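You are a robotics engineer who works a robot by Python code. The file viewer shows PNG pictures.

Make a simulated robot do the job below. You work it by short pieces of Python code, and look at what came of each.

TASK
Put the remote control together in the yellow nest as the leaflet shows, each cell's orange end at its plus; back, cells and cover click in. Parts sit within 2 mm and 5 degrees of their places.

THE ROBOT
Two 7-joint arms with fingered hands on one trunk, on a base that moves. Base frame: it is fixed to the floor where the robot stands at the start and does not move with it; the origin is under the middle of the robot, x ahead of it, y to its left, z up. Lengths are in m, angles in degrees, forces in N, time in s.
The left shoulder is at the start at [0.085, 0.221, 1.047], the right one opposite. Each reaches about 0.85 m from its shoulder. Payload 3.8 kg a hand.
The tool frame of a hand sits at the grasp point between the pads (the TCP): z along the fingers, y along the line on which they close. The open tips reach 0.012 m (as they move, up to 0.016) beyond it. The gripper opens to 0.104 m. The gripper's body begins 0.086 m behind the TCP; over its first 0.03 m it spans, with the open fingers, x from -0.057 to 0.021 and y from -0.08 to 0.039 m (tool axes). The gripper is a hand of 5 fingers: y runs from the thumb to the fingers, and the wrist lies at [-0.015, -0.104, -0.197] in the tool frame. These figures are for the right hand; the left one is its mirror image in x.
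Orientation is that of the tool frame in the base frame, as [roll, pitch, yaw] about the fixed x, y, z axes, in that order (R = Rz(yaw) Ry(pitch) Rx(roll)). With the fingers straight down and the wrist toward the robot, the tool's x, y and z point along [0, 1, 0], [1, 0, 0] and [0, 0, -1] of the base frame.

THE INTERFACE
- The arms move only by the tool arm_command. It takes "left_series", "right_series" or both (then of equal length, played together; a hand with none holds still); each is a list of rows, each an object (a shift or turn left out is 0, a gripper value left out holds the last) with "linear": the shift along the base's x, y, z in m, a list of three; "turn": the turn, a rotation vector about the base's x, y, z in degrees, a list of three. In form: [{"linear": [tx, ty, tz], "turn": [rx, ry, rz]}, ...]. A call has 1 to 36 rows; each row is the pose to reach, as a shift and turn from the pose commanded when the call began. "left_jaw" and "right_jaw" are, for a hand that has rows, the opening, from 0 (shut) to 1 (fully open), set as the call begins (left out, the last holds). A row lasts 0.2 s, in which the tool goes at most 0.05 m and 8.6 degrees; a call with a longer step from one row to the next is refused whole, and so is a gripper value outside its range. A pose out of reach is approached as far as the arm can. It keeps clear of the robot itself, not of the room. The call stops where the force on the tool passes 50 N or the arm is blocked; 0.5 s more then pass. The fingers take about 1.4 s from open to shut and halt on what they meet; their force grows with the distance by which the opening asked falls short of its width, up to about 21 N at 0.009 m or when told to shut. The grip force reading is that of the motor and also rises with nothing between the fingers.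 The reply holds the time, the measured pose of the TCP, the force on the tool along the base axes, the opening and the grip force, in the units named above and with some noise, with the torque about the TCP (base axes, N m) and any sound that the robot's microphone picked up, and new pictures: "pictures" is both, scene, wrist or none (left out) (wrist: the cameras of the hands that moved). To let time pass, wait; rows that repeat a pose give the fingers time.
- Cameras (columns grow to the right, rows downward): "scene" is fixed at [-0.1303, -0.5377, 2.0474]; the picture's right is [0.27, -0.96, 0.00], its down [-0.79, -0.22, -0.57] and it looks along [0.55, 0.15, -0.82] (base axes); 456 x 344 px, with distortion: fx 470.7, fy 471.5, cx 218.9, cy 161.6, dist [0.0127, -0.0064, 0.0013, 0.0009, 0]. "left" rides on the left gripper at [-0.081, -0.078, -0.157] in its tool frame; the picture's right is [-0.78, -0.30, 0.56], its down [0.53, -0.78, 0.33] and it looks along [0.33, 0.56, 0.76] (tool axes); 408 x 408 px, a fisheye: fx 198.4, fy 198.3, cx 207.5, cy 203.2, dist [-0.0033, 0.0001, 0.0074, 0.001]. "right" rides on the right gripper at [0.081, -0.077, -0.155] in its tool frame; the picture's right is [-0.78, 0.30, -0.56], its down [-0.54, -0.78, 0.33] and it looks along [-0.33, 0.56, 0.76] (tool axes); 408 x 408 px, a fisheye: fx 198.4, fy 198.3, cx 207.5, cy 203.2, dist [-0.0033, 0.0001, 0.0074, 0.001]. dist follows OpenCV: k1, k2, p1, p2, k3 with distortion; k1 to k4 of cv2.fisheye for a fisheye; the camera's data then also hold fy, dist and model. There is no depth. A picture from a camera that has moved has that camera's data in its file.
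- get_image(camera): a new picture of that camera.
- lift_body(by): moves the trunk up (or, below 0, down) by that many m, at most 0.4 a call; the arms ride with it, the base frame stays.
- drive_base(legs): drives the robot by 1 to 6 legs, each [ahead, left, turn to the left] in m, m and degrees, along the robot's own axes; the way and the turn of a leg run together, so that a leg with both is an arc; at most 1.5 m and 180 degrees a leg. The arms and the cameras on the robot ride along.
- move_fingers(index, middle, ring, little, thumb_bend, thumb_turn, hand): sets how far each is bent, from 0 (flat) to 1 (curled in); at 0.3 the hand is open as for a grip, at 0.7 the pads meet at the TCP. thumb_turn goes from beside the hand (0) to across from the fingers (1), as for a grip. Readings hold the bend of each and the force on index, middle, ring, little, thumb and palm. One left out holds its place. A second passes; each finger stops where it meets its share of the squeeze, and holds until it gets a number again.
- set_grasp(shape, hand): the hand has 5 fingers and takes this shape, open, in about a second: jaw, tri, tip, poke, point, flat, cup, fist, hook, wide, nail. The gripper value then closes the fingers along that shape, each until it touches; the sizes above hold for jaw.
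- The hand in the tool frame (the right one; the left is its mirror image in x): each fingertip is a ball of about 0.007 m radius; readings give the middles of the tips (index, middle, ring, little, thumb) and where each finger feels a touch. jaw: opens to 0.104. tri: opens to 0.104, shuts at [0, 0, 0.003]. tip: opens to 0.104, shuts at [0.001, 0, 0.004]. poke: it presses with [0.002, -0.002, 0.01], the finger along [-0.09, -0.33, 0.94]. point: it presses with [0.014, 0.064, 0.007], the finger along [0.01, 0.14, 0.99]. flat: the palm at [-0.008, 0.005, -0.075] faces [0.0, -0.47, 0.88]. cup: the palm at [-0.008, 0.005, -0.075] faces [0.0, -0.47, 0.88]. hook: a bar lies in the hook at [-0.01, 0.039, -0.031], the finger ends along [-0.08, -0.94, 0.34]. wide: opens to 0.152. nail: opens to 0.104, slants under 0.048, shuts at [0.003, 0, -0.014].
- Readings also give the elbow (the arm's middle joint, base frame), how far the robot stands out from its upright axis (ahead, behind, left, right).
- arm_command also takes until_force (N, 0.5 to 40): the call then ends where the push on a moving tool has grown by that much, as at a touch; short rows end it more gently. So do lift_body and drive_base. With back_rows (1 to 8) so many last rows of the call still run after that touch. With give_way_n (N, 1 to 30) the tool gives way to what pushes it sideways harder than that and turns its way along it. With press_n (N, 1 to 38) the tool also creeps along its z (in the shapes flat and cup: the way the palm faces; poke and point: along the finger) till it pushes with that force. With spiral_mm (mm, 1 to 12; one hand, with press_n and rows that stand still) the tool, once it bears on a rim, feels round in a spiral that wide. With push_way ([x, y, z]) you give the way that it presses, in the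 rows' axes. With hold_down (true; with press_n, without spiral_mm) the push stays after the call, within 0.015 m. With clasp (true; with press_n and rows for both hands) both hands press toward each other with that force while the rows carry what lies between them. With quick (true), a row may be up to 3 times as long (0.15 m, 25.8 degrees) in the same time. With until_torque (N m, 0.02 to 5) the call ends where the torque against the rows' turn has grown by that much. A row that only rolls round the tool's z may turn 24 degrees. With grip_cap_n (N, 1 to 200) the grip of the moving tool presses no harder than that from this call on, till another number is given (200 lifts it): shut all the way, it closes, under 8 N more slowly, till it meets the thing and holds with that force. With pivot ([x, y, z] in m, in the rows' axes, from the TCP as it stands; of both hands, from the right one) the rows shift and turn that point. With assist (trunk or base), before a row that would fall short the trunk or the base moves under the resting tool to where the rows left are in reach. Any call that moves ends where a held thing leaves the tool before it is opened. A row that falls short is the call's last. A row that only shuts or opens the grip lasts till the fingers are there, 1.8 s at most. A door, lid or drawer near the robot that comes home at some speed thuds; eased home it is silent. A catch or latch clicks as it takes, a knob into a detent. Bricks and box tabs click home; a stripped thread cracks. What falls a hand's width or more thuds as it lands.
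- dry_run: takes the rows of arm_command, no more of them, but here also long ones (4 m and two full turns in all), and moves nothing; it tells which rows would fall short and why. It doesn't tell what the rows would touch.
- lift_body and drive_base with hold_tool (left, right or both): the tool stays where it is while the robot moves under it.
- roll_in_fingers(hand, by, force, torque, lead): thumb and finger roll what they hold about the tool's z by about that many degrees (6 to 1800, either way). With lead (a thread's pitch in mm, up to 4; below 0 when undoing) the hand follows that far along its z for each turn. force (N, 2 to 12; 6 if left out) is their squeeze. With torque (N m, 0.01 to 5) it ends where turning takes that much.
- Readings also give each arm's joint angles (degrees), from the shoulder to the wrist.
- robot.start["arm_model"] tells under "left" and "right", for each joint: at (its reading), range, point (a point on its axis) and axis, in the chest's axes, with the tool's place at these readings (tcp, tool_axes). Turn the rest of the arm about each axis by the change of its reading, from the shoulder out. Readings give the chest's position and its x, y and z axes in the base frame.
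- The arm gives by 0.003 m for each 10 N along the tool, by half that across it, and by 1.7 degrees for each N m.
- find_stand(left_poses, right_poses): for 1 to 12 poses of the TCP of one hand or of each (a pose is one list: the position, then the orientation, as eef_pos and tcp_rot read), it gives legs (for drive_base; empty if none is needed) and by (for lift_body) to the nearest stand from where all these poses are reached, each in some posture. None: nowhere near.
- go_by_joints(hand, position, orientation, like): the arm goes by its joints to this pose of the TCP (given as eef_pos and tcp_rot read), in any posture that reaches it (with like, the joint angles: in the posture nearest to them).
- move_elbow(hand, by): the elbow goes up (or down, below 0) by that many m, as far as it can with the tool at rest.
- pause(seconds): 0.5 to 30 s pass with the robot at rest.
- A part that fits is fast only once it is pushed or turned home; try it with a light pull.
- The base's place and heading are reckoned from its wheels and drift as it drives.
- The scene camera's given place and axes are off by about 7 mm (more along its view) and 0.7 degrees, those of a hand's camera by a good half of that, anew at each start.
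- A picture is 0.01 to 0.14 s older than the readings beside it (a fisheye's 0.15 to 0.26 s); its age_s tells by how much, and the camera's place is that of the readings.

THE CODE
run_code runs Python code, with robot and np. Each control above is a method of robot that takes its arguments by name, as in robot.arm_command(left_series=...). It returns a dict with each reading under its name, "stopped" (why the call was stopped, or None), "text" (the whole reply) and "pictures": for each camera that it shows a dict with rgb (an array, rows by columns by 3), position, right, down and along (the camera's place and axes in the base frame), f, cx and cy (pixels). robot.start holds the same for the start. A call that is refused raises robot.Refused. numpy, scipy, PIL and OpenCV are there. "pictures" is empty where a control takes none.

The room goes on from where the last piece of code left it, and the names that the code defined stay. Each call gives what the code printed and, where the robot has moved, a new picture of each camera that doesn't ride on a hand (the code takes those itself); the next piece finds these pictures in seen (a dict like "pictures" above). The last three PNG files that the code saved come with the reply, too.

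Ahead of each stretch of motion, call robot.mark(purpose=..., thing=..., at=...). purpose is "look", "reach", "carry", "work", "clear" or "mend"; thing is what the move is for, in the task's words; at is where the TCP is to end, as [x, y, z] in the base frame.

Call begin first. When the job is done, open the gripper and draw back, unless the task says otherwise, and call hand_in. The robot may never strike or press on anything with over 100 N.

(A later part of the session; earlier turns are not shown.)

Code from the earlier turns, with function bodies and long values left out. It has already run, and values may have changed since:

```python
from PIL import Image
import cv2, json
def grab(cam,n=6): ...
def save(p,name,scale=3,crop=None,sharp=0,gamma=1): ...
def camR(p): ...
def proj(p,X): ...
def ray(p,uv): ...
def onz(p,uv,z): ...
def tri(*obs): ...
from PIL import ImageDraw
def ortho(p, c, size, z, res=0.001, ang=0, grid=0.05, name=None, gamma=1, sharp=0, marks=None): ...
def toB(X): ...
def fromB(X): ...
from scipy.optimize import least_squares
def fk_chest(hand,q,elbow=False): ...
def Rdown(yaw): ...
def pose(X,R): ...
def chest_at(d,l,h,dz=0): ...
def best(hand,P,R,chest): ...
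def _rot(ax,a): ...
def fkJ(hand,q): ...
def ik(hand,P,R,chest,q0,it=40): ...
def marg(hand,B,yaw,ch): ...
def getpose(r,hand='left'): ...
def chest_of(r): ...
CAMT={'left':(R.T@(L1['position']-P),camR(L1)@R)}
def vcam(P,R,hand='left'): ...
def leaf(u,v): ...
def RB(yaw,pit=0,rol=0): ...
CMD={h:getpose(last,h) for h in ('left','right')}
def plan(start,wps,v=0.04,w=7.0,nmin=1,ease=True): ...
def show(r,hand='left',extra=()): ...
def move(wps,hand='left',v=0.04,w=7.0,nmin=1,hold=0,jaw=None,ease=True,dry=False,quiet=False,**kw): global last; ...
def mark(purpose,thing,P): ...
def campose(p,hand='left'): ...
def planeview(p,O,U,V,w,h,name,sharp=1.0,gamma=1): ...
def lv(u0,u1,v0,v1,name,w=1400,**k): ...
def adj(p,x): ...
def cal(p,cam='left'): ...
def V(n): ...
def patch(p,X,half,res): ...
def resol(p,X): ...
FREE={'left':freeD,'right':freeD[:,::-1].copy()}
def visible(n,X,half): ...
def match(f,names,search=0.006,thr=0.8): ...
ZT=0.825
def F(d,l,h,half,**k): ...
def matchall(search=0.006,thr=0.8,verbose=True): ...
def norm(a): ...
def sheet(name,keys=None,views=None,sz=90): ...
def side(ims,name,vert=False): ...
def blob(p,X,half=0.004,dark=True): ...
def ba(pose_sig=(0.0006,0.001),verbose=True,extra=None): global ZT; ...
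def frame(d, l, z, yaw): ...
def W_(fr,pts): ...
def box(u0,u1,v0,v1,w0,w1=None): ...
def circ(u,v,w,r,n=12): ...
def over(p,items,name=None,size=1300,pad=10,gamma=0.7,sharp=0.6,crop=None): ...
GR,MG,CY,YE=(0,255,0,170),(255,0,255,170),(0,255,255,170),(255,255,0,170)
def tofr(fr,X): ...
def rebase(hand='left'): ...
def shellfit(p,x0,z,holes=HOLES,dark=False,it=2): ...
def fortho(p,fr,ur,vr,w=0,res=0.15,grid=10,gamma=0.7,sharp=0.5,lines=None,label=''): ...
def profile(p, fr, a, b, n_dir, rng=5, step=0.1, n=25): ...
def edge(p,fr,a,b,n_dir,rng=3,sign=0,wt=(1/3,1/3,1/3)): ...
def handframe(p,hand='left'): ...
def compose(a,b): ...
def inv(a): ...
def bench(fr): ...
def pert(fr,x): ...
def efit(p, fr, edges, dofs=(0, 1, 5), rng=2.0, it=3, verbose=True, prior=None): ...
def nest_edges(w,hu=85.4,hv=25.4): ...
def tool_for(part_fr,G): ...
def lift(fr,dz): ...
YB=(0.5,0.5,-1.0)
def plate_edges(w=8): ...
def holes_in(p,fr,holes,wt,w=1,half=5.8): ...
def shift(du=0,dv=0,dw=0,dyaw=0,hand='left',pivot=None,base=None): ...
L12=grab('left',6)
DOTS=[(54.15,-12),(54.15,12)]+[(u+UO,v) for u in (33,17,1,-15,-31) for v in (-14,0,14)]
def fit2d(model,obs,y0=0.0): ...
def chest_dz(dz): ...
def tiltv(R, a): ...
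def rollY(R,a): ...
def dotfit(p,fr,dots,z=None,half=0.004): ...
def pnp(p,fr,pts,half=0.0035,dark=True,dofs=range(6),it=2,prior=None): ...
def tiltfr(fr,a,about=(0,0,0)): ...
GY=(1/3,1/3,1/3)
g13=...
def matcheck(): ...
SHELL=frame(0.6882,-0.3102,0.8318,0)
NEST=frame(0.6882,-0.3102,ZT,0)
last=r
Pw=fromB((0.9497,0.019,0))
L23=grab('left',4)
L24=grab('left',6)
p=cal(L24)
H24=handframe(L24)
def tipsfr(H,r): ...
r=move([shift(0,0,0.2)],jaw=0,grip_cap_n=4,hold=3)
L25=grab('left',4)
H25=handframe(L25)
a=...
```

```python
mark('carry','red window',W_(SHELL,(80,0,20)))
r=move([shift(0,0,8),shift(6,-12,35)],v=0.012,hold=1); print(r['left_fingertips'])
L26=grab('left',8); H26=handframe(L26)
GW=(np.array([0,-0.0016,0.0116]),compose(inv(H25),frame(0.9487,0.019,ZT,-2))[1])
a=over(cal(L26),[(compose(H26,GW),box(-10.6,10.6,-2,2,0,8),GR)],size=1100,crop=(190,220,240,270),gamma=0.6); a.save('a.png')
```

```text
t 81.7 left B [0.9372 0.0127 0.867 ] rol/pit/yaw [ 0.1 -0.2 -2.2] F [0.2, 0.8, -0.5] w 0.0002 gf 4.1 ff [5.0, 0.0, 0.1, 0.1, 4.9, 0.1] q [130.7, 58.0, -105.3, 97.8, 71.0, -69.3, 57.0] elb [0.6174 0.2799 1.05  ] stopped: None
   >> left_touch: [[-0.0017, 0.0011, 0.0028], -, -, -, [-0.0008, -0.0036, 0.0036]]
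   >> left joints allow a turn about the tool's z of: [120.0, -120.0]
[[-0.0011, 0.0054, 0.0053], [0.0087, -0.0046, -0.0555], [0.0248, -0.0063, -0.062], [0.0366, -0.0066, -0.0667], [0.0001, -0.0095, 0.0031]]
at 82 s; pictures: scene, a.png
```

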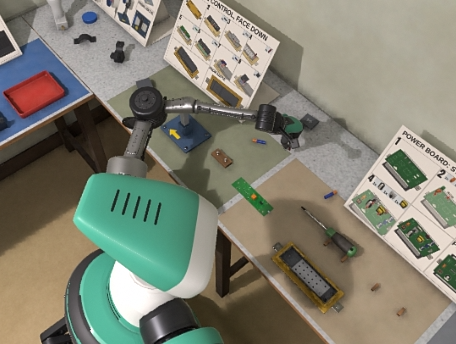

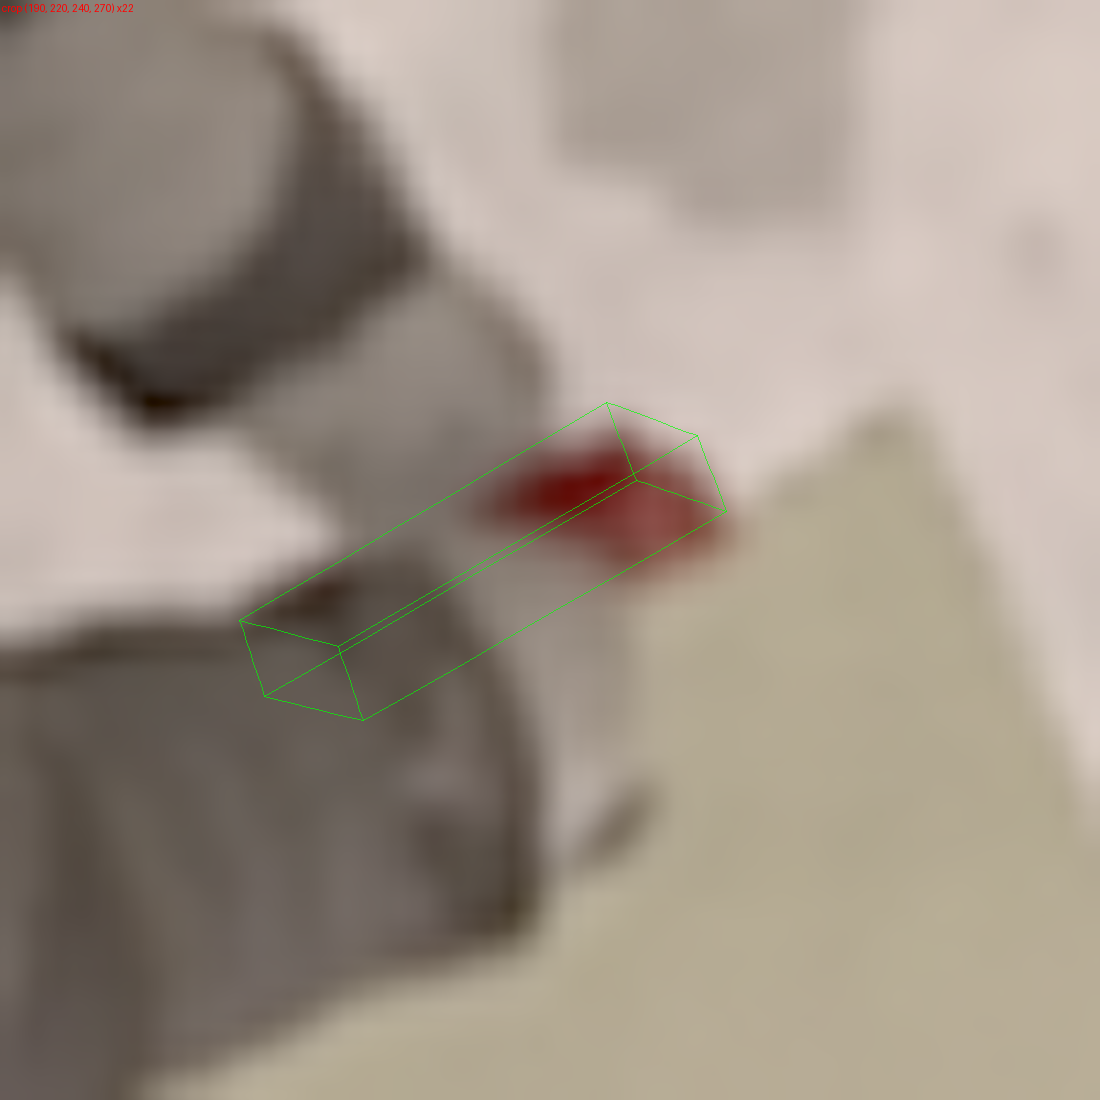

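```python
SPH=np.array([(0,0.01,-0.01,0.015),(0,0.025,-0.04,0.02),(0.017,0.015,-0.07,0.042),(0.017,-0.02,-0.11,0.05),(0,-0.03,-0.05,0.025),(0.015,-0.104,-0.197,0.06),(0.015,-0.06,-0.145,0.05),(-0.081,-0.078,-0.165,0.028),(-0.04,-0.09,-0.18,0.02)])
OPEN=np.array([(0.017,0.052,-0.02,0.04),(0,-0.058,-0.003,0.015),(0,-0.05,-0.04,0.022)])
def spheres(P,R,hand,open_=False):
    S=np.vstack([SPH,OPEN]) if open_ else SPH.copy()
    c=S[:,:3]*([1,1,1] if hand=='left' else [-1,1,1]); return np.c_[P+c@R.T,S[:,3]]
def gap(A,B): return (np.linalg.norm(A[:,None,:3]-B[None,:,:3],axis=2)-A[:,None,3]-B[None,:,3]).min()
CAMT['right']=(np.array([0.081,-0.077,-0.155]),CAMT['right'][1])
Lwin=spheres(W_(SHELL,(80,0,22)),RB(-90),'left'); Lwin2=spheres(W_(SHELL,(80,0,50)),RB(-90),'left')
Lother=[spheres(W_(SHELL,(u,0,w)),RB(y),'left',True) for u,w,y in [(0,25,0),(0,60,0),(0,30,-180),(0,60,-180),(-50,35,0)]]
tgt=W_(SHELL,(80,0,12)); ch=chest_of(last); rng=np.random.default_rng(1); out=[]
scr=np.array([[*fromB((0.828,l,0.84)),0.022] for l in (-0.26,-0.3,-0.34,-0.37)])
for i in range(150000):
    side_=rng.choice([-1,1]); C=W_(SHELL,(80+rng.uniform(-12,22),side_*rng.uniform(60,200),rng.uniform(70,220)))
    yaw,pit,rol=rng.uniform(-60,130),rng.uniform(-10,70),rng.uniform(-50,50); R=RB(yaw,pit,rol); P=C-R@CAMT['right'][0]
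    c=CAMT['right'][1]@R.T@(tgt-C); 
    if c[2]/np.linalg.norm(c)<0.6: continue
    S=spheres(P,R,'right',True)
    if (S[:,2]-S[:,3]).min()<0.862: continue
    if gap(S,Lwin)<0.015 or gap(S,Lwin2)<0.01 or gap(S,scr)<0.02: continue
    uv=proj(vcam(P,R,'right'),tgt)
    if uv.min()<0 or uv.max()>407 or FREE['right'][int(uv[1]),int(uv[0])]<22: continue
    if (toB(S[:,:3].T)[0]+S[:,3]).max()>0.93: continue
    out.append((np.linalg.norm(C-tgt),C,yaw,pit,rol,P,R,min(gap(S,o) for o in Lother)))
out.sort(key=lambda o:o[0]); print(len(out)); k=0
for o in out[:600]:
    best_=None
    for sd in ([6,87,72,111,98,-110,21],[60,40,-50,110,50,-80,40],[100,60,-80,110,90,-70,0]):
        q,e,m=ik('right',o[5],o[6],ch,sd,25)
        if e<1 and (best_ is None or m>best_[1]): best_=(q,m)
    if best_ and best_[1]>6:
        print(round(o[0],3),tofr(SHELL,o[1]).round(),np.round(o[2:5]),toB(o[5]),'other gap',round(o[7],3),best_[0].round(),round(best_[1]),toB(ch[0]+ch[1]@fkJ('right',best_[0])[3][3])); k+=1
        if k>14: break
```

```text
2350
0.143 [ 100. -127.   75.] [ 23.  54. -35.] [ 0.7228 -0.5106  0.9234] other gap 0.046 [ 112.   96. -105.  136.  -33.  -34.   95.] 8 [ 0.1957 -0.6094  0.9867]
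0.147 [  81. -108.  112.] [  5.  18. -39.] [ 0.6874 -0.5428  0.9002] other gap 0.007 [106.  84. -80. 137.  32. -71.  34.] 7 [ 0.2532 -0.6194  0.9957]
0.148 [100. -97. 122.] [ 18.  11. -40.] [ 0.7247 -0.5364  0.9024] other gap 0.005 [107.  80. -79. 128.  44. -61.  16.] 16 [ 0.2728 -0.6201  0.9966]
0.148 [ 101. -112.  107.] [ 21.  42. -29.] [ 0.7418 -0.5049  0.9177] other gap 0.034 [ 98.  91. -81. 132.   9. -28.  60.] 12 [ 0.2199 -0.6151  0.994 ]
0.15 [  97. -100.  123.] [ 11.  -7. -47.] [ 0.6913 -0.5586  0.8988] other gap -0.026 [114.  74. -83. 126.  48. -82.   7.] 18 [ 0.304  -0.6183  1.006 ]
0.151 [ 79. -84. 137.] [  3.  18. -34.] [ 0.7112 -0.5371  0.9122] other gap -0.009 [108.  80. -78. 132.  39. -70.  34.] 12 [ 0.2767 -0.62    0.9979]
0.152 [ 102. -116.  107.] [ 15.   9. -43.] [ 0.6961 -0.5497  0.8931] other gap 0.011 [107.  84. -80. 133.  40. -65.  18.] 11 [ 0.2532 -0.6194  0.9964]
0.152 [  95. -106.  120.] [ 17.  12. -47.] [ 0.7134 -0.54    0.9218] other gap 0.0 [108.  82. -79. 133.  38. -65.  17.] 11 [ 0.2674 -0.62    0.9984]
0.153 [  90. -121.  105.] [  2.  58. -10.] [ 0.7288 -0.5013  0.9294] other gap 0.04 [ 112.   94. -103.  136.  -28.  -36.  106.] 8 [ 0.2034 -0.6115  0.9881]
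0.154 [  84. -110.  119.] [  6.  -3. -45.] [ 0.6696 -0.5519  0.8927] other gap -0.021 [113.  77. -83. 131.  46. -85.  15.] 13 [ 0.2912 -0.6194  1.0036]
0.154 [ 91. -95. 133.] [  3.   9. -31.] [ 0.6903 -0.5462  0.8874] other gap -0.003 [109.  81. -79. 130.  48. -73.  27.] 14 [ 0.2707 -0.62    0.9986]
0.156 [  89. -119.  112.] [  4.   9. -40.] [ 0.6665 -0.5544  0.891 ] other gap 0.009 [108.  84. -81. 136.  39. -76.  26.] 8 [ 0.2525 -0.6193  0.9978]
0.156 [ 77. -88. 141.] [  6.  34. -18.] [ 0.7435 -0.4992  0.9148] other gap -0.011 [100.  84. -76. 132.  31. -46.  51.] 12 [ 0.2528 -0.6193  0.9917]
0.157 [ 97. -88. 141.] [ 19.  24. -28.] [ 0.7527 -0.507   0.9146] other gap -0.01 [103.  81. -75. 126.  48. -46.  23.] 18 [ 0.2688 -0.62    0.9936]
0.158 [ 68. -99. 134.] [  1.   0. -45.] [ 0.6692 -0.544   0.9136] other gap -0.033 [116.  74. -83. 132.  45. -91.  22.] 12 [ 0.3065 -0.6178  1.0104]
at 82 s; pictures: none, as the robot has not moved
```

```python
Ro=RB(10,36,-32); Co=W_(SHELL,(87,-122,108)); Po=Co-Ro@CAMT['right'][0]; So=spheres(Po,Ro,'right',True)
print(toB(Po),gap(So,Lwin),gap(So,Lwin2),[round(gap(So,o),3) for o in Lother],(So[:,2]-So[:,3]).min(),gap(So,scr))
pv=vcam(Po,Ro,'right')
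for q in [(80,0,12),(80,20,10),(85,-25,10),(0,0,20),(-50,0,20),(-85,-25,20),(-85,25,20)]:
    uv=proj(pv,W_(SHELL,q)); print(q,uv.round(),FREE['right'][int(np.clip(uv[1],0,407)),int(np.clip(uv[0],0,407))])
print(rebase('right'),rebase('left'))
def plan_n(start,wps,n):
    return plan(start,wps,v=0.049,w=8.4,nmin=n)
def move2(wl,wr,v=0.04,w=7.0,hold=0,dry=False,**kw):
    global last
    n=max(len(plan(CMD['left'],wl,v,w)),len(plan(CMD['right'],wr,v,w)))
    a=plan_n(CMD['left'],wl,n); b=plan_n(CMD['right'],wr,n); m=max(len(a),len(b))+hold
    a+=[a[-1]]*(m-len(a)); b+=[b[-1]]*(m-len(b))
    if dry: print(m,robot.dry_run(left_series=a,right_series=b)['text']); return
    r=robot.arm_command(left_series=a,right_series=b,**kw); last=r
    for h,wp in (('left',wl),('right',wr)): CMD[h]=wp[-1] if r['stopped'] is None else getpose(r,h); show(r,h)
    return r
wr=[(fromB((0.62,-0.56,1.0)),RB(0,22,-20)),(Po,Ro)]
Pl=W_(SHELL,(81.6,0,11.6+10+8))
wl=[(fromB((0.82,-0.15,0.905)),RB(-45)),(Pl+fromB((0.005,0.03,0.025)),RB(-85)),(Pl,RB(-90))]
move2(wl,wr,dry=True)
```

```text
[ 0.705  -0.5259  0.9134] 0.03665141687044177 0.027038192402457452 [np.float64(0.03), np.float64(0.047), np.float64(0.052), np.float64(0.039), np.float64(0.056)] 0.8664087597975189 0.15904155063129002
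(80, 0, 12) [ 43. 169.] 32.47
(80, 20, 10) [ 53. 161.] 42.97502
(85, -25, 10) [ 27. 193.] 18.145
(0, 0, 20) [-6. 72.] 0.0
(-50, 0, 20) [-32.  20.] 0.0
(-85, -25, 20) [-85. -31.] 0.0
(-85, 25, 20) [-21.  -1.] 0.0
[ 0.45   -0.5834  1.0993] [0.9377 0.0132 0.8684]
15 every row is in reach
left fingertips at the last pose, as now bent (base frame): [[0.334, -0.72, 0.855], [0.348, -0.718, 0.915], [0.362, -0.725, 0.922], [0.373, -0.731, 0.927], [0.343, -0.708, 0.857]]
right fingertips at the last pose, as now bent (base frame): [[0.323, -0.853, 0.942], [0.313, -0.865, 0.95], [0.301, -0.873, 0.96], [0.286, -0.869, 0.978], [0.234, -0.816, 0.877]]
at 82 s; pictures: scene
```

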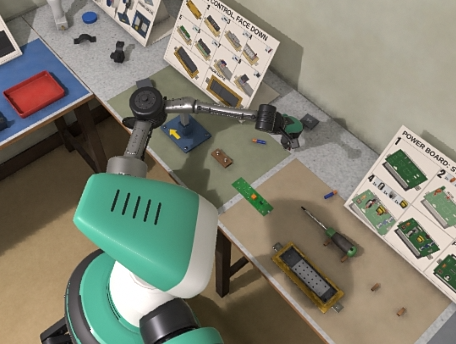

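```python
tg3=W_(SHELL,[(80,0,12),(85,-25,10),(85,25,10),(0,0,20),(-50,12,24),(-50,-12,24),(-80,0,22)]); out=[]
for i in range(200000):
    C=W_(SHELL,(rng.uniform(78,98),-rng.uniform(100,200),rng.uniform(80,200)))
    yaw,pit,rol=rng.uniform(0,90),rng.uniform(-10,70),rng.uniform(-70,30); R=RB(yaw,pit,rol); P=C-R@CAMT['right'][0]
    c=(tg3-C)@R@CAMT['right'][1].T
    if (c[:,2]/np.linalg.norm(c,axis=1)).min()<0.42: continue
    uv=proj(vcam(P,R,'right'),tg3)
    if uv.min()<0 or uv.max()>407 or FREE['right'][uv[:,1].astype(int),uv[:,0].astype(int)].min()<8: continue
    S=spheres(P,R,'right',True)
    if (S[:,2]-S[:,3]).min()<0.855: continue
    if gap(S,Lwin)<0.015 or gap(S,Lwin2)<0.008 or gap(S,scr)<0.02: continue
    og=min(gap(S,o) for o in Lother)
    if og<0.015: continue
    out.append((np.linalg.norm(C-tgt),C,yaw,pit,rol,P,R,og))
out.sort(key=lambda o:o[0]); print(len(out)); k=0
for o in out[:400]:
    best_=None
    for sd in ([6,87,72,111,98,-110,21],[60,40,-50,110,50,-80,40],[100,80,-80,130,30,-50,30]):
        q,e,m=ik('right',o[5],o[6],ch,sd,25)
        if e<1 and (best_ is None or m>best_[1]): best_=(q,m)
    if best_ and best_[1]>4:
        print(round(o[0],3),tofr(SHELL,o[1]).round(),np.round(o[2:5]),toB(o[5]),'gaps',round(gap(spheres(o[5],o[6],'right',True),Lwin),3),round(o[7],3),best_[0].round(),round(best_[1])); k+=1
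        if k>10: break
```

```text
248
0.229 [  91. -151.  184.] [ 2.  3. -6.] [ 0.6242 -0.4961  0.874 ] gaps 0.029 0.019 [108.  93. -74. 134.  78. -67.  26.] 10
0.229 [  94. -154.  181.] [ 6.  5. -6.] [ 0.6338 -0.4923  0.8753] gaps 0.02 0.023 [107.  93. -74. 134.  79. -62.  22.] 10
0.229 [  97. -164.  171.] [ 10.   8. -12.] [ 0.6368 -0.501   0.8805] gaps 0.02 0.034 [107.  95. -74. 135.  75. -60.  17.] 9
0.23 [  96. -150.  186.] [ 1. 18. -1.] [ 0.6604 -0.4887  0.8951] gaps 0.018 0.021 [105.  96. -74. 135.  72. -48.  32.] 9
0.23 [  91. -155.  182.] [ 10.  22. -14.] [ 0.6708 -0.4952  0.9206] gaps 0.02 0.026 [107.  95. -73. 136.  66. -49.  26.] 8
0.231 [  96. -168.  170.] [  7.  17. -11.] [ 0.6459 -0.5015  0.8928] gaps 0.023 0.039 [106.  99. -74. 138.  69. -50.  24.] 6
0.231 [  91. -151.  186.] [ 13.  -5. -15.] [ 0.6279 -0.5009  0.8826] gaps 0.018 0.018 [111.  86. -74. 130.  80. -75.  12.] 14
0.231 [  83. -148.  190.] [  5.  12. -12.] [ 0.6535 -0.4964  0.9066] gaps 0.019 0.017 [109.  91. -73. 135.  70. -62.  26.] 9
0.232 [  94. -154.  185.] [ 1. 16. -7.] [ 0.6509 -0.5003  0.8997] gaps 0.028 0.025 [107.  97. -73. 137.  70. -54.  31.] 7
0.233 [  88. -155.  186.] [  5.   9. -11.] [ 0.6401 -0.4978  0.8947] gaps 0.021 0.024 [109.  93. -73. 136.  73. -63.  25.] 8
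0.233 [  88. -171.  170.] [ 10.   2. -16.] [ 0.6175 -0.503   0.8782] gaps 0.026 0.031 [109.  94. -74. 137.  75. -68.  17.] 7
at 82 s; pictures: none, as the robot has not moved
```

```python
Ro=RB(13,36,-32); Co=W_(SHELL,(85,-120,108)); Po=Co-Ro@CAMT['right'][0]; So=spheres(Po,Ro,'right',True)
print(toB(Po),gap(So,Lwin),gap(So,Lwin2),[round(gap(So,o),3) for o in Lother])
wr=[(fromB((0.62,-0.56,1.0)),RB(0,22,-20)),(Po,Ro)]
mark('carry','red window',Pl)
r=move2(wl,wr,v=0.035,w=6.5,hold=3)
L27=grab('left',8); R27=grab('right',8); H27=handframe(L27)
save(L27,'a.png',3,sharp=0.5,gamma=0.8); save(R27,'b.png',3,sharp=0.5,gamma=0.8)
```

```text
[ 0.7135 -0.5164  0.9134] 0.028184331476410397 0.017774456559439156 [np.float64(0.026), np.float64(0.043), np.float64(0.05), np.float64(0.036), np.float64(0.055)]
t 86.3 left B [ 0.6876 -0.3925  0.8602] rol/pit/yaw [ -0.4  -0.  -90.1] F [-0.4, 0.2, 0.6] w 0.0002 gf 4.0 ff [5.9, 0.1, 0.0, 0.0, 5.9, 0.1] q [119.5, 9.3, -91.4, 83.9, 100.1, -54.2, 0.2] elb [0.6752 0.0391 1.0449] stopped: None
   >> left_touch: [[-0.0008, 0.0001, 0.0039], -, -, -, [-0.0009, -0.0048, 0.0041]]
   >> left joints allow a turn about the tool's z of: [70.0, -120.0]
   >> right joints allow a turn about the tool's z of: [110.0, -200.0]
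t 86.3 right B [ 0.7148 -0.5163  0.913 ] rol/pit/yaw [-32.1  36.1  13.1] F [-0.2, -0.1, 0.4] w 0.1041 gf 0.1 ff [0.0, 0.0, 0.1, 0.0, 0.0, 0.1] q [-61.7, 87.9, 80.9, 138.7, 15.4, -44.9, 52.7] elb [ 0.2125 -0.6132  0.9948] stopped: None
   >> left_touch: [[-0.0008, 0.0001, 0.0039], -, -, -, [-0.0009, -0.0048, 0.0041]]
   >> left joints allow a turn about the tool's z of: [70.0, -120.0]
   >> right joints allow a turn about the tool's z of: [110.0, -200.0]
at 86 s; pictures: scene, a.png, b.png
```

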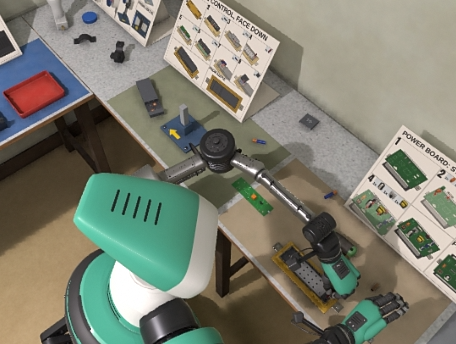

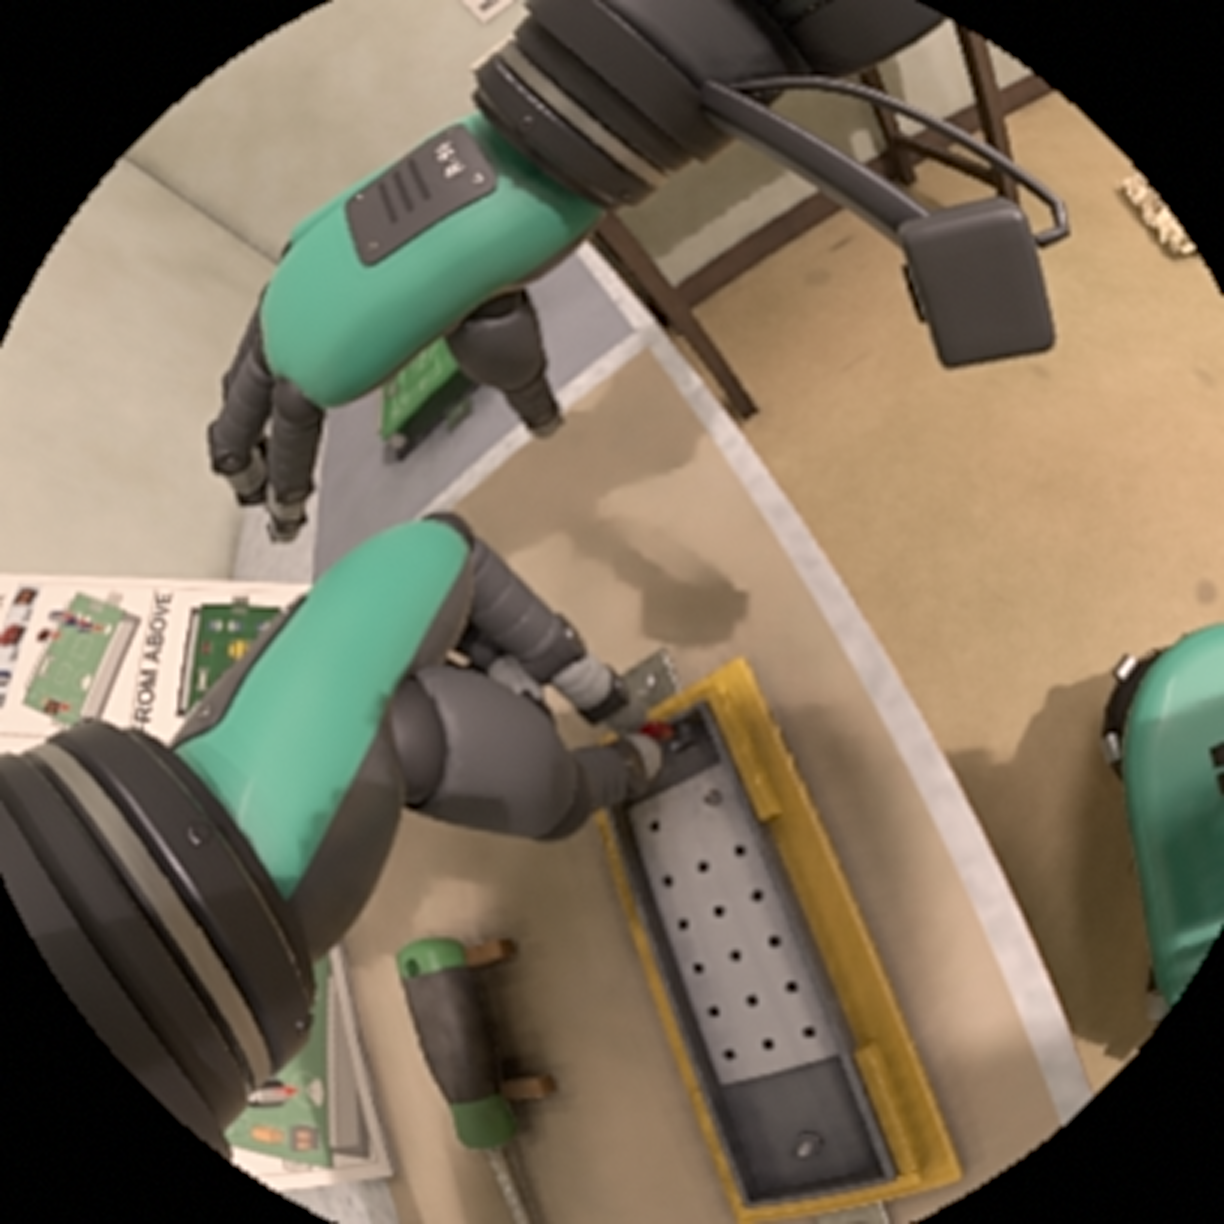

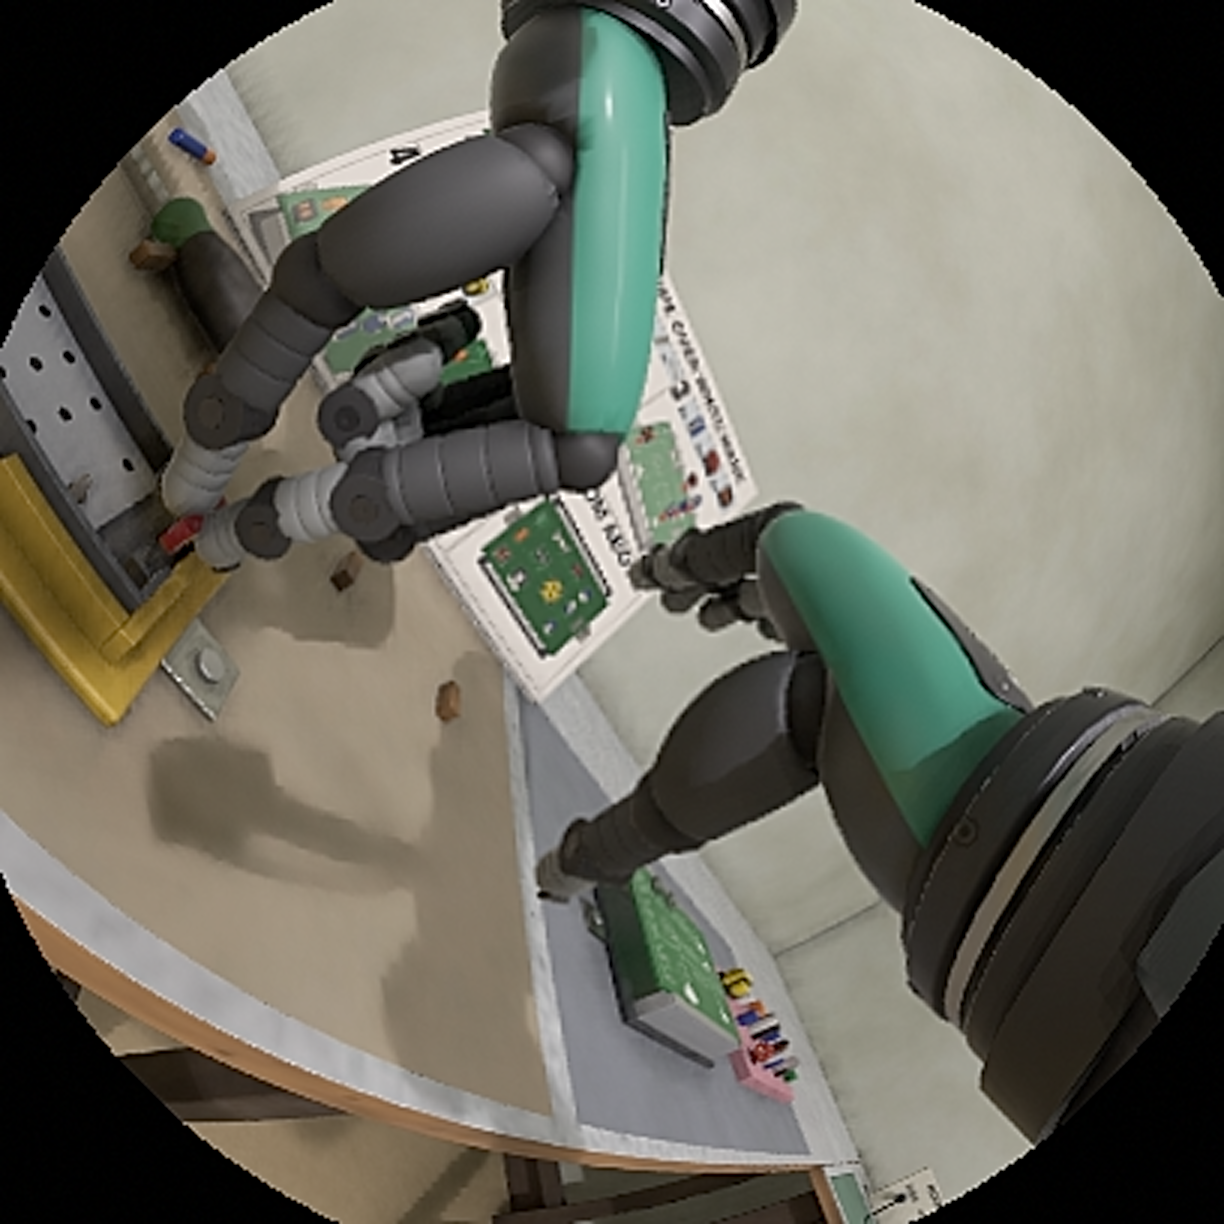

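```python
def recam(p,g,ref):
    # the part is seen at frame g, is known at ref: move the camera accordingly
    T_=compose(ref,inv(g)); q=dict(p); q['position']=T_[0]+T_[1]@p['position']; M=camR(p)@T_[1].T; q['right'],q['down'],q['along']=M; return q
def look(p,X,half=25,res=0.06,items=(),gamma=0.6,sharp=0.5,up=(0,0,1),aspect=1):
    C=np.array(p['position']); a=X-C; D=np.linalg.norm(a); a=a/D; rt=np.cross(a,up); rt/=np.linalg.norm(rt); dn=np.cross(a,rt)
    g=np.arange(-half,half,res)/1000; A,B=np.meshgrid(np.arange(-half*aspect,half*aspect,res)/1000,g); uv=proj(p,X+A[...,None]*rt+B[...,None]*dn).astype('float32')
    im=cv2.remap(p['rgb'].astype('float32'),uv[...,0],uv[...,1],cv2.INTER_CUBIC); im=im+sharp*(im-cv2.GaussianBlur(im,(0,0),0.9/res))
    I=Image.fromarray((255*(im.clip(0,255)/255)**gamma).astype('uint8')); Dr=ImageDraw.Draw(I,'RGBA')
    def px(Y): d=Y-C; d=d*D/(d@a); return ((d@rt*1000+half*aspect)/res,(d@dn*1000+half)/res)
    for fr,L,col in items:
        for s,e in L: Dr.line([px(W_(fr,s)),px(W_(fr,e))],fill=col)
    return I
pl=cal(L27)
fmL=pnp(pl,lift(SHELL,0.004),[(u,v,0) for u,v in DOTS[1:]]); print('mat',tofr(SHELL,fmL[0]),bench(fmL))
ES=[((-85.4,-20,7.7),(-85.4,20,7.7),(-1,0,0),1,YB),((-80,-25.4,7.7),(-50,-25.4,7.7),(0,-1,0),1,YB),((50,-25.4,7.7),(80,-25.4,7.7),(0,-1,0),1,YB),((-80,25,10),(-45,25,10),(0,1,0),1,YB),((-30,25,10),(30,25,10),(0,1,0),1,YB),((85,-23,10),(85,-14,10),(1,0,0),1,YB),
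((-40,-26.5,7.7),(-40,-29.5,7.7),(-1,0,0),1,GY),((40,-26.5,7.7),(40,-29.5,7.7),(1,0,0),1,GY),((99.2,-35,-4),(99.2,-18,-4),(1,0,0),-1,YB),((-90,-39.3,-10),(-50,-39.3,-10),(0,-1,0),-1,YB),((40,-39.3,-10),(90,-39.3,-10),(0,-1,0),-1,YB)]
gL=efit(pl,SHELL,ES,dofs=(0,1,2,5),prior=(9,9,1,9)); print('shell',tofr(SHELL,gL[0]),bench(gL),'mat in shell',tofr(gL,fmL[0]))
pl=recam(pl,gL,SHELL)
SLOT=box(77.5,82.5,-11.3,11.3,10); RIM=box(-85,85,-25,25,10)+box(-82.5,82.5,-22.4,22.4,10)
NW=[[(40,-25.4,7.7),(85.4,-25.4,7.7)],[(40,-30.4,7.7),(90.4,-30.4,7.7)],[(90.4,-30.4,7.7),(90.4,30.4,7.7)],[(85.4,-25.4,7.7),(85.4,25.4,7.7)],[(40,-25.4,7.7),(40,-30.4,7.7)]]+box(-99.2,99.2,-39.3,39.3,-10,-4)
DC=sum([circ(u,v,4,1.7,8) for u,v in DOTS],[])
a=look(pl,W_(SHELL,(75,0,10)),45,0.12,[(SHELL,SLOT,GR),(SHELL,RIM+NW+DC,MG)]); b=look(cal(R27,'right'),W_(SHELL,(75,0,10)),45,0.12,[(SHELL,SLOT,GR),(SHELL,RIM+NW+DC,MG)]); side([a,b],'a.png')
```

```text
pnp res [0.05 0.06 0.09 0.12 0.08 0.13 0.08 0.05 0.05 0.02 0.11 0.1  0.03 0.1  0.06 0.04] sd [0.03 0.1  0.23 0.39 0.27 0.11]
mat [0.1422 0.2074 6.4518] (array([ 0.6884, -0.3103,  0.8383]), 'tilt about u,v; yaw', array([ 1.07, -0.37, -0.65]))
res [0.28, 0.39, 0.31, 0.06, 0.05, 0.74, -0.97, -0.11, -0.47, -0.23, -0.21] str [21.6, 19.9, 17.6, 19.4, 17.8, 18.7, 12.7, 21.3, -17.5, -19.1, -14.9]
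shell [-0.7799  0.0983  3.3585] (array([ 0.6883, -0.3094,  0.8352]), 'tilt about u,v; yaw', array([ 0.  ,  0.  , -0.06])) mat in shell [0.9219 0.11   3.0932]
at 86 s; pictures: a.png
```

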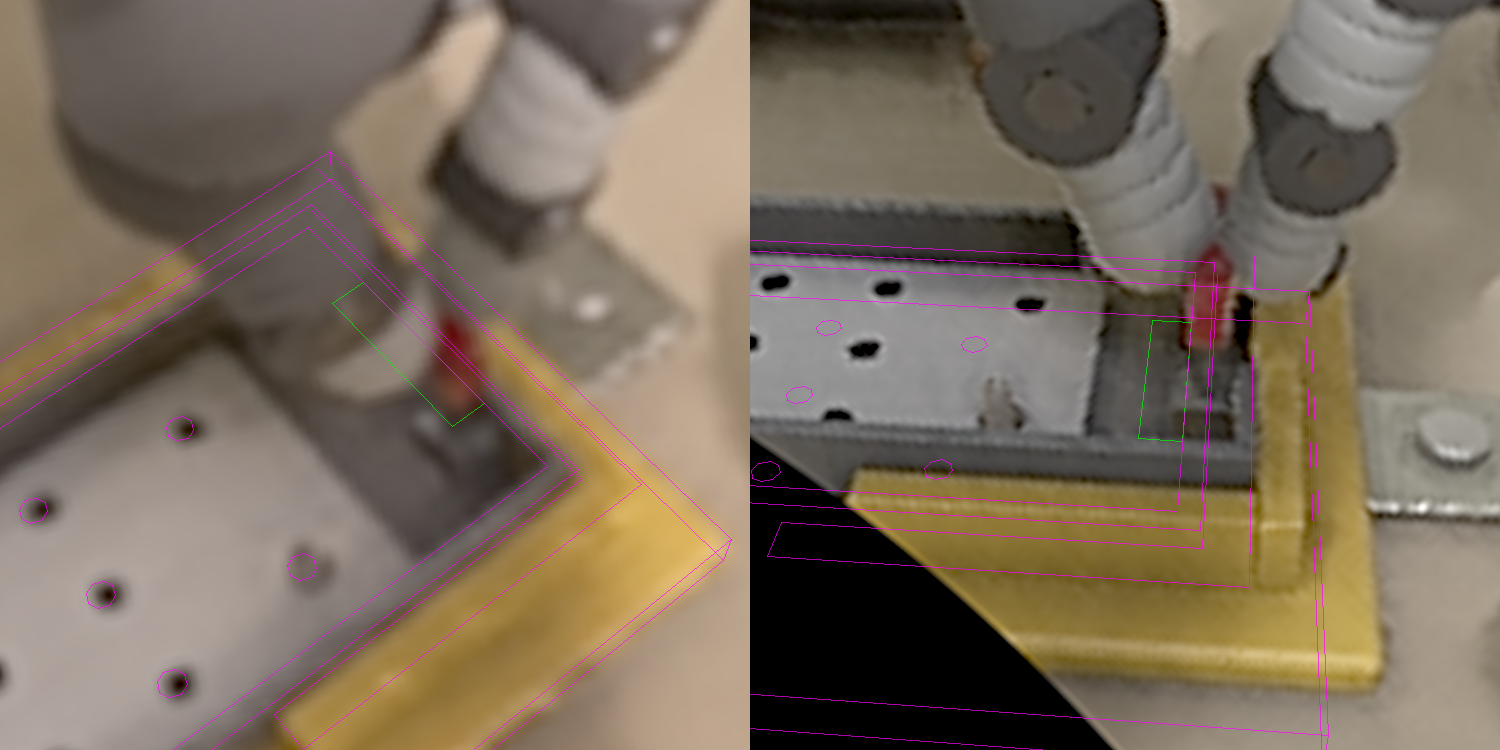

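```python
def unlook(p,X,half,res,xy,up=(0,0,1),aspect=1):
    C=np.array(p['position']); a=X-C; a=a/np.linalg.norm(a); rt=np.cross(a,up); rt/=np.linalg.norm(rt); dn=np.cross(a,rt)
    return proj(p,X+(xy[0]*res-half*aspect)/1000*rt+(xy[1]*res-half)/1000*dn)
pr0=cal(R27,'right'); Xc=W_(SHELL,(75,0,10))
pp=[((55.0,11.6,3.3),(1030,304)),((35.1,13.8,3.3),(888,289)),((19.1,14,3.3),(775,283)),((35,-0.2,3.3),(864,349)),((90.4,-30.4,7.7),(1303,527)),((85.4,-25.4,7.7),(1257,490)),((40,-25.4,7.7),(856,470)),((40,-30.4,7.7),(846,500)),((99.2,-39.3,-10),(1380,689)),((90.4,-30.4,-4),(1301,588))]
uvs=np.array([unlook(pr0,Xc,45,0.12,(x-750,y)) for _,(x,y) in pp]); X3=W_(SHELL,[q for q,_ in pp])
s=least_squares(lambda x:np.r_[((proj(adj(R27,x),X3)-uvs)/0.4).ravel(),x[3:]/0.007],np.zeros(6),x_scale=0.001,loss='soft_l1'); print(s.x*1000,(s.fun[:-3]*0.4).round(1))
XR=s.x; pr=adj(R27,XR); print(tofr(SHELL,pr['position']))
# window frame: long axis u, thickness v
fwin=compose(H27,GW); fwin=compose(compose(SHELL,inv(gL)),fwin); print(tofr(SHELL,fwin[0]))
WB=box(-10.6,10.6,-2,2,0,8)
Xc=W_(SHELL,(80,0,16))
a=look(pl,Xc,22,0.06,[(SHELL,SLOT,GR),(SHELL,RIM,MG),(fwin,WB,CY)]); b=look(pr,Xc,22,0.06,[(SHELL,SLOT,GR),(SHELL,RIM+NW+DC,MG),(fwin,WB,CY)]); side([a,b],'a.png')
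a=look(pl,Xc,22,0.06); b=look(pr,Xc,22,0.06); side([a,b],'b.png')
```

```text
[ -0.1866  -3.5921 -10.2289 -27.315   -9.3686 -10.3597] [-0.   0.   0.   0.1 -0.2  0.1 -0.5  0.7  1.3 -0.2  0.9 -0.1  0.3 -0.4  0.1 -0.2 -0.7  0.1 -0.6  0.2]
[  77.2817 -127.4946  109.8892]
[81.5852 -0.7709 14.968 ]
at 86 s; pictures: a.png, b.png
```

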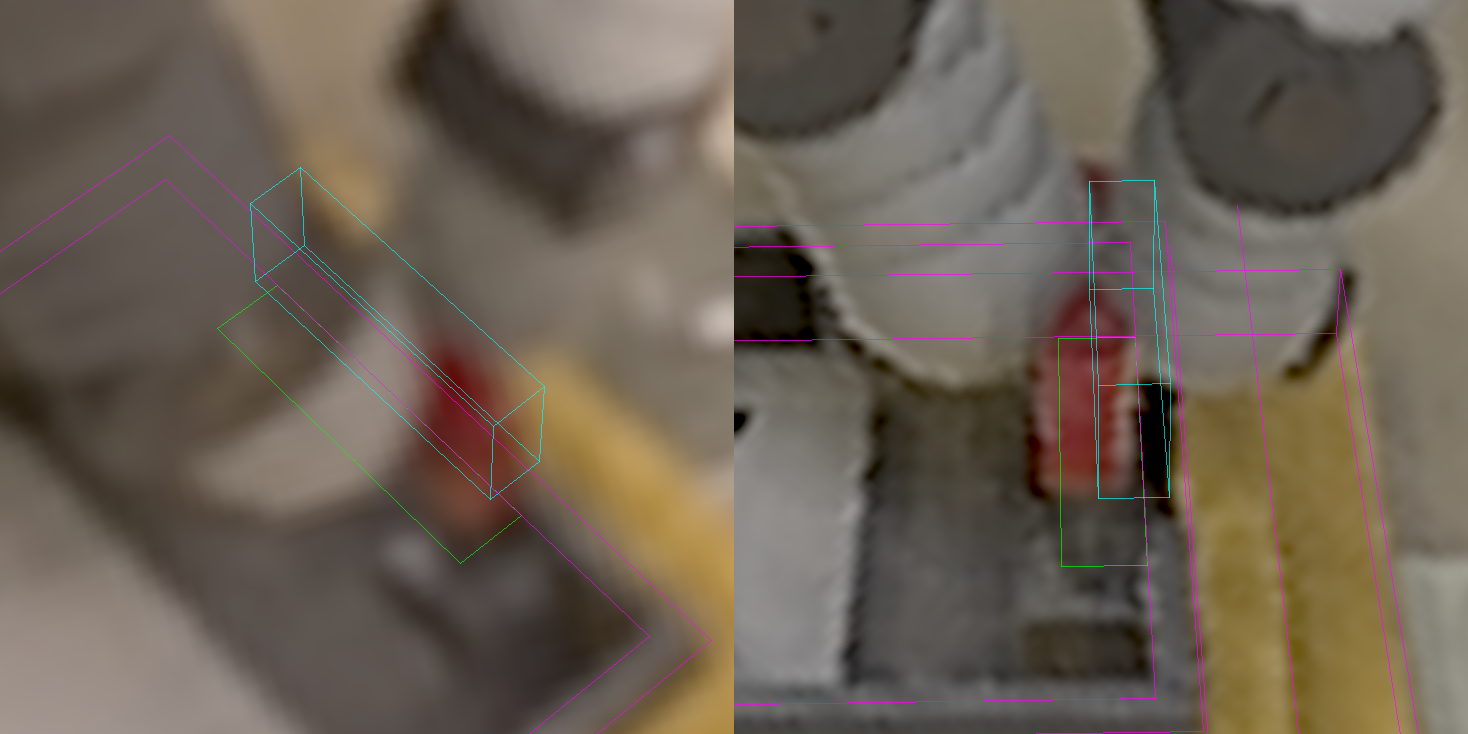

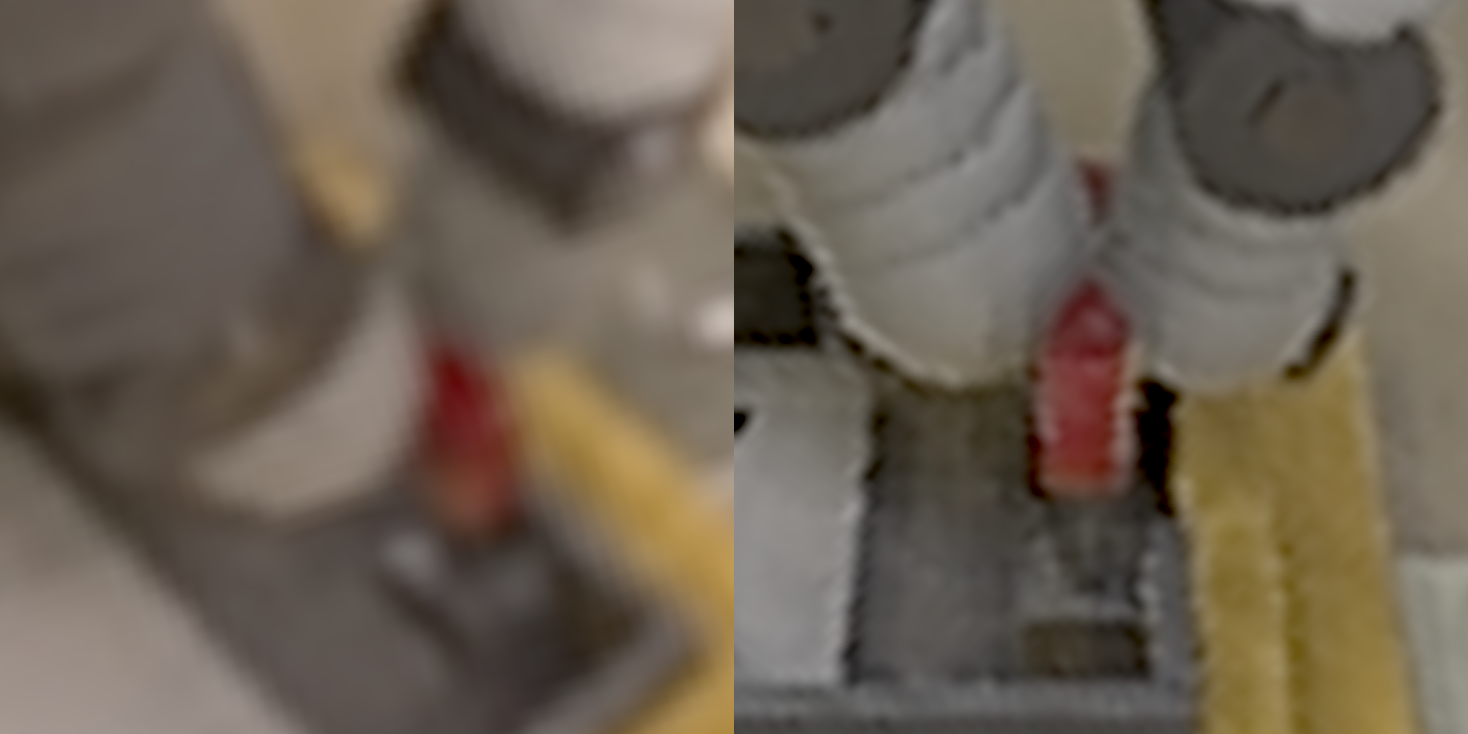

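```python
def UL(p,xy,off=0): return unlook(p,Xc,22,0.06,(xy[0]-off,xy[1]))
X,e=tri((pl,UL(pl,(497,523))),(pr,UL(pr,(1081,492),734))); print('near bottom',tofr(SHELL,X),e)
X,e=tri((pl,UL(pl,(412,560))),(pr,UL(pr,(1042,608),734))); print('rib corner',tofr(SHELL,X),e)
# render-and-compare on the red signal, both cameras
def redness(a): return np.clip((a[...,0]-np.maximum(a[...,1],a[...,2]))/(a[...,0]+20.),0,1)
A=Image.fromarray((np.clip(redness(np.asarray(look(pl,Xc,22,0.06,gamma=1,sharp=0),float))*350,0,255)).astype('uint8')).convert('RGB')
B=Image.fromarray((np.clip(redness(np.asarray(look(pr,Xc,22,0.06,gamma=1,sharp=0),float))*350,0,255)).astype('uint8')).convert('RGB')
side([A,B],'b.png')
side([fortho(V('L13'),pert(g13,(0,0,0,0,0,0)),(65,95),(-20,20),7,0.05,2.5,gamma=0.6),fortho(cal(L12),efit(cal(L12),NEST,nest_edges(17.7)[10:],verbose=False),(65,95),(-20,20),17,0.05,2.5,gamma=0.6)],'a.png')
```

```text
near bottom [ 78.3739 -13.413   16.9698] [array([-0.3, -0.2]), array([-0.4, -0.1])]
rib corner [76.9826 -7.2806  4.0443] [array([0.7, 0.5]), array([1.1, 0.2])]
at 86 s; pictures: b.png, a.png
```

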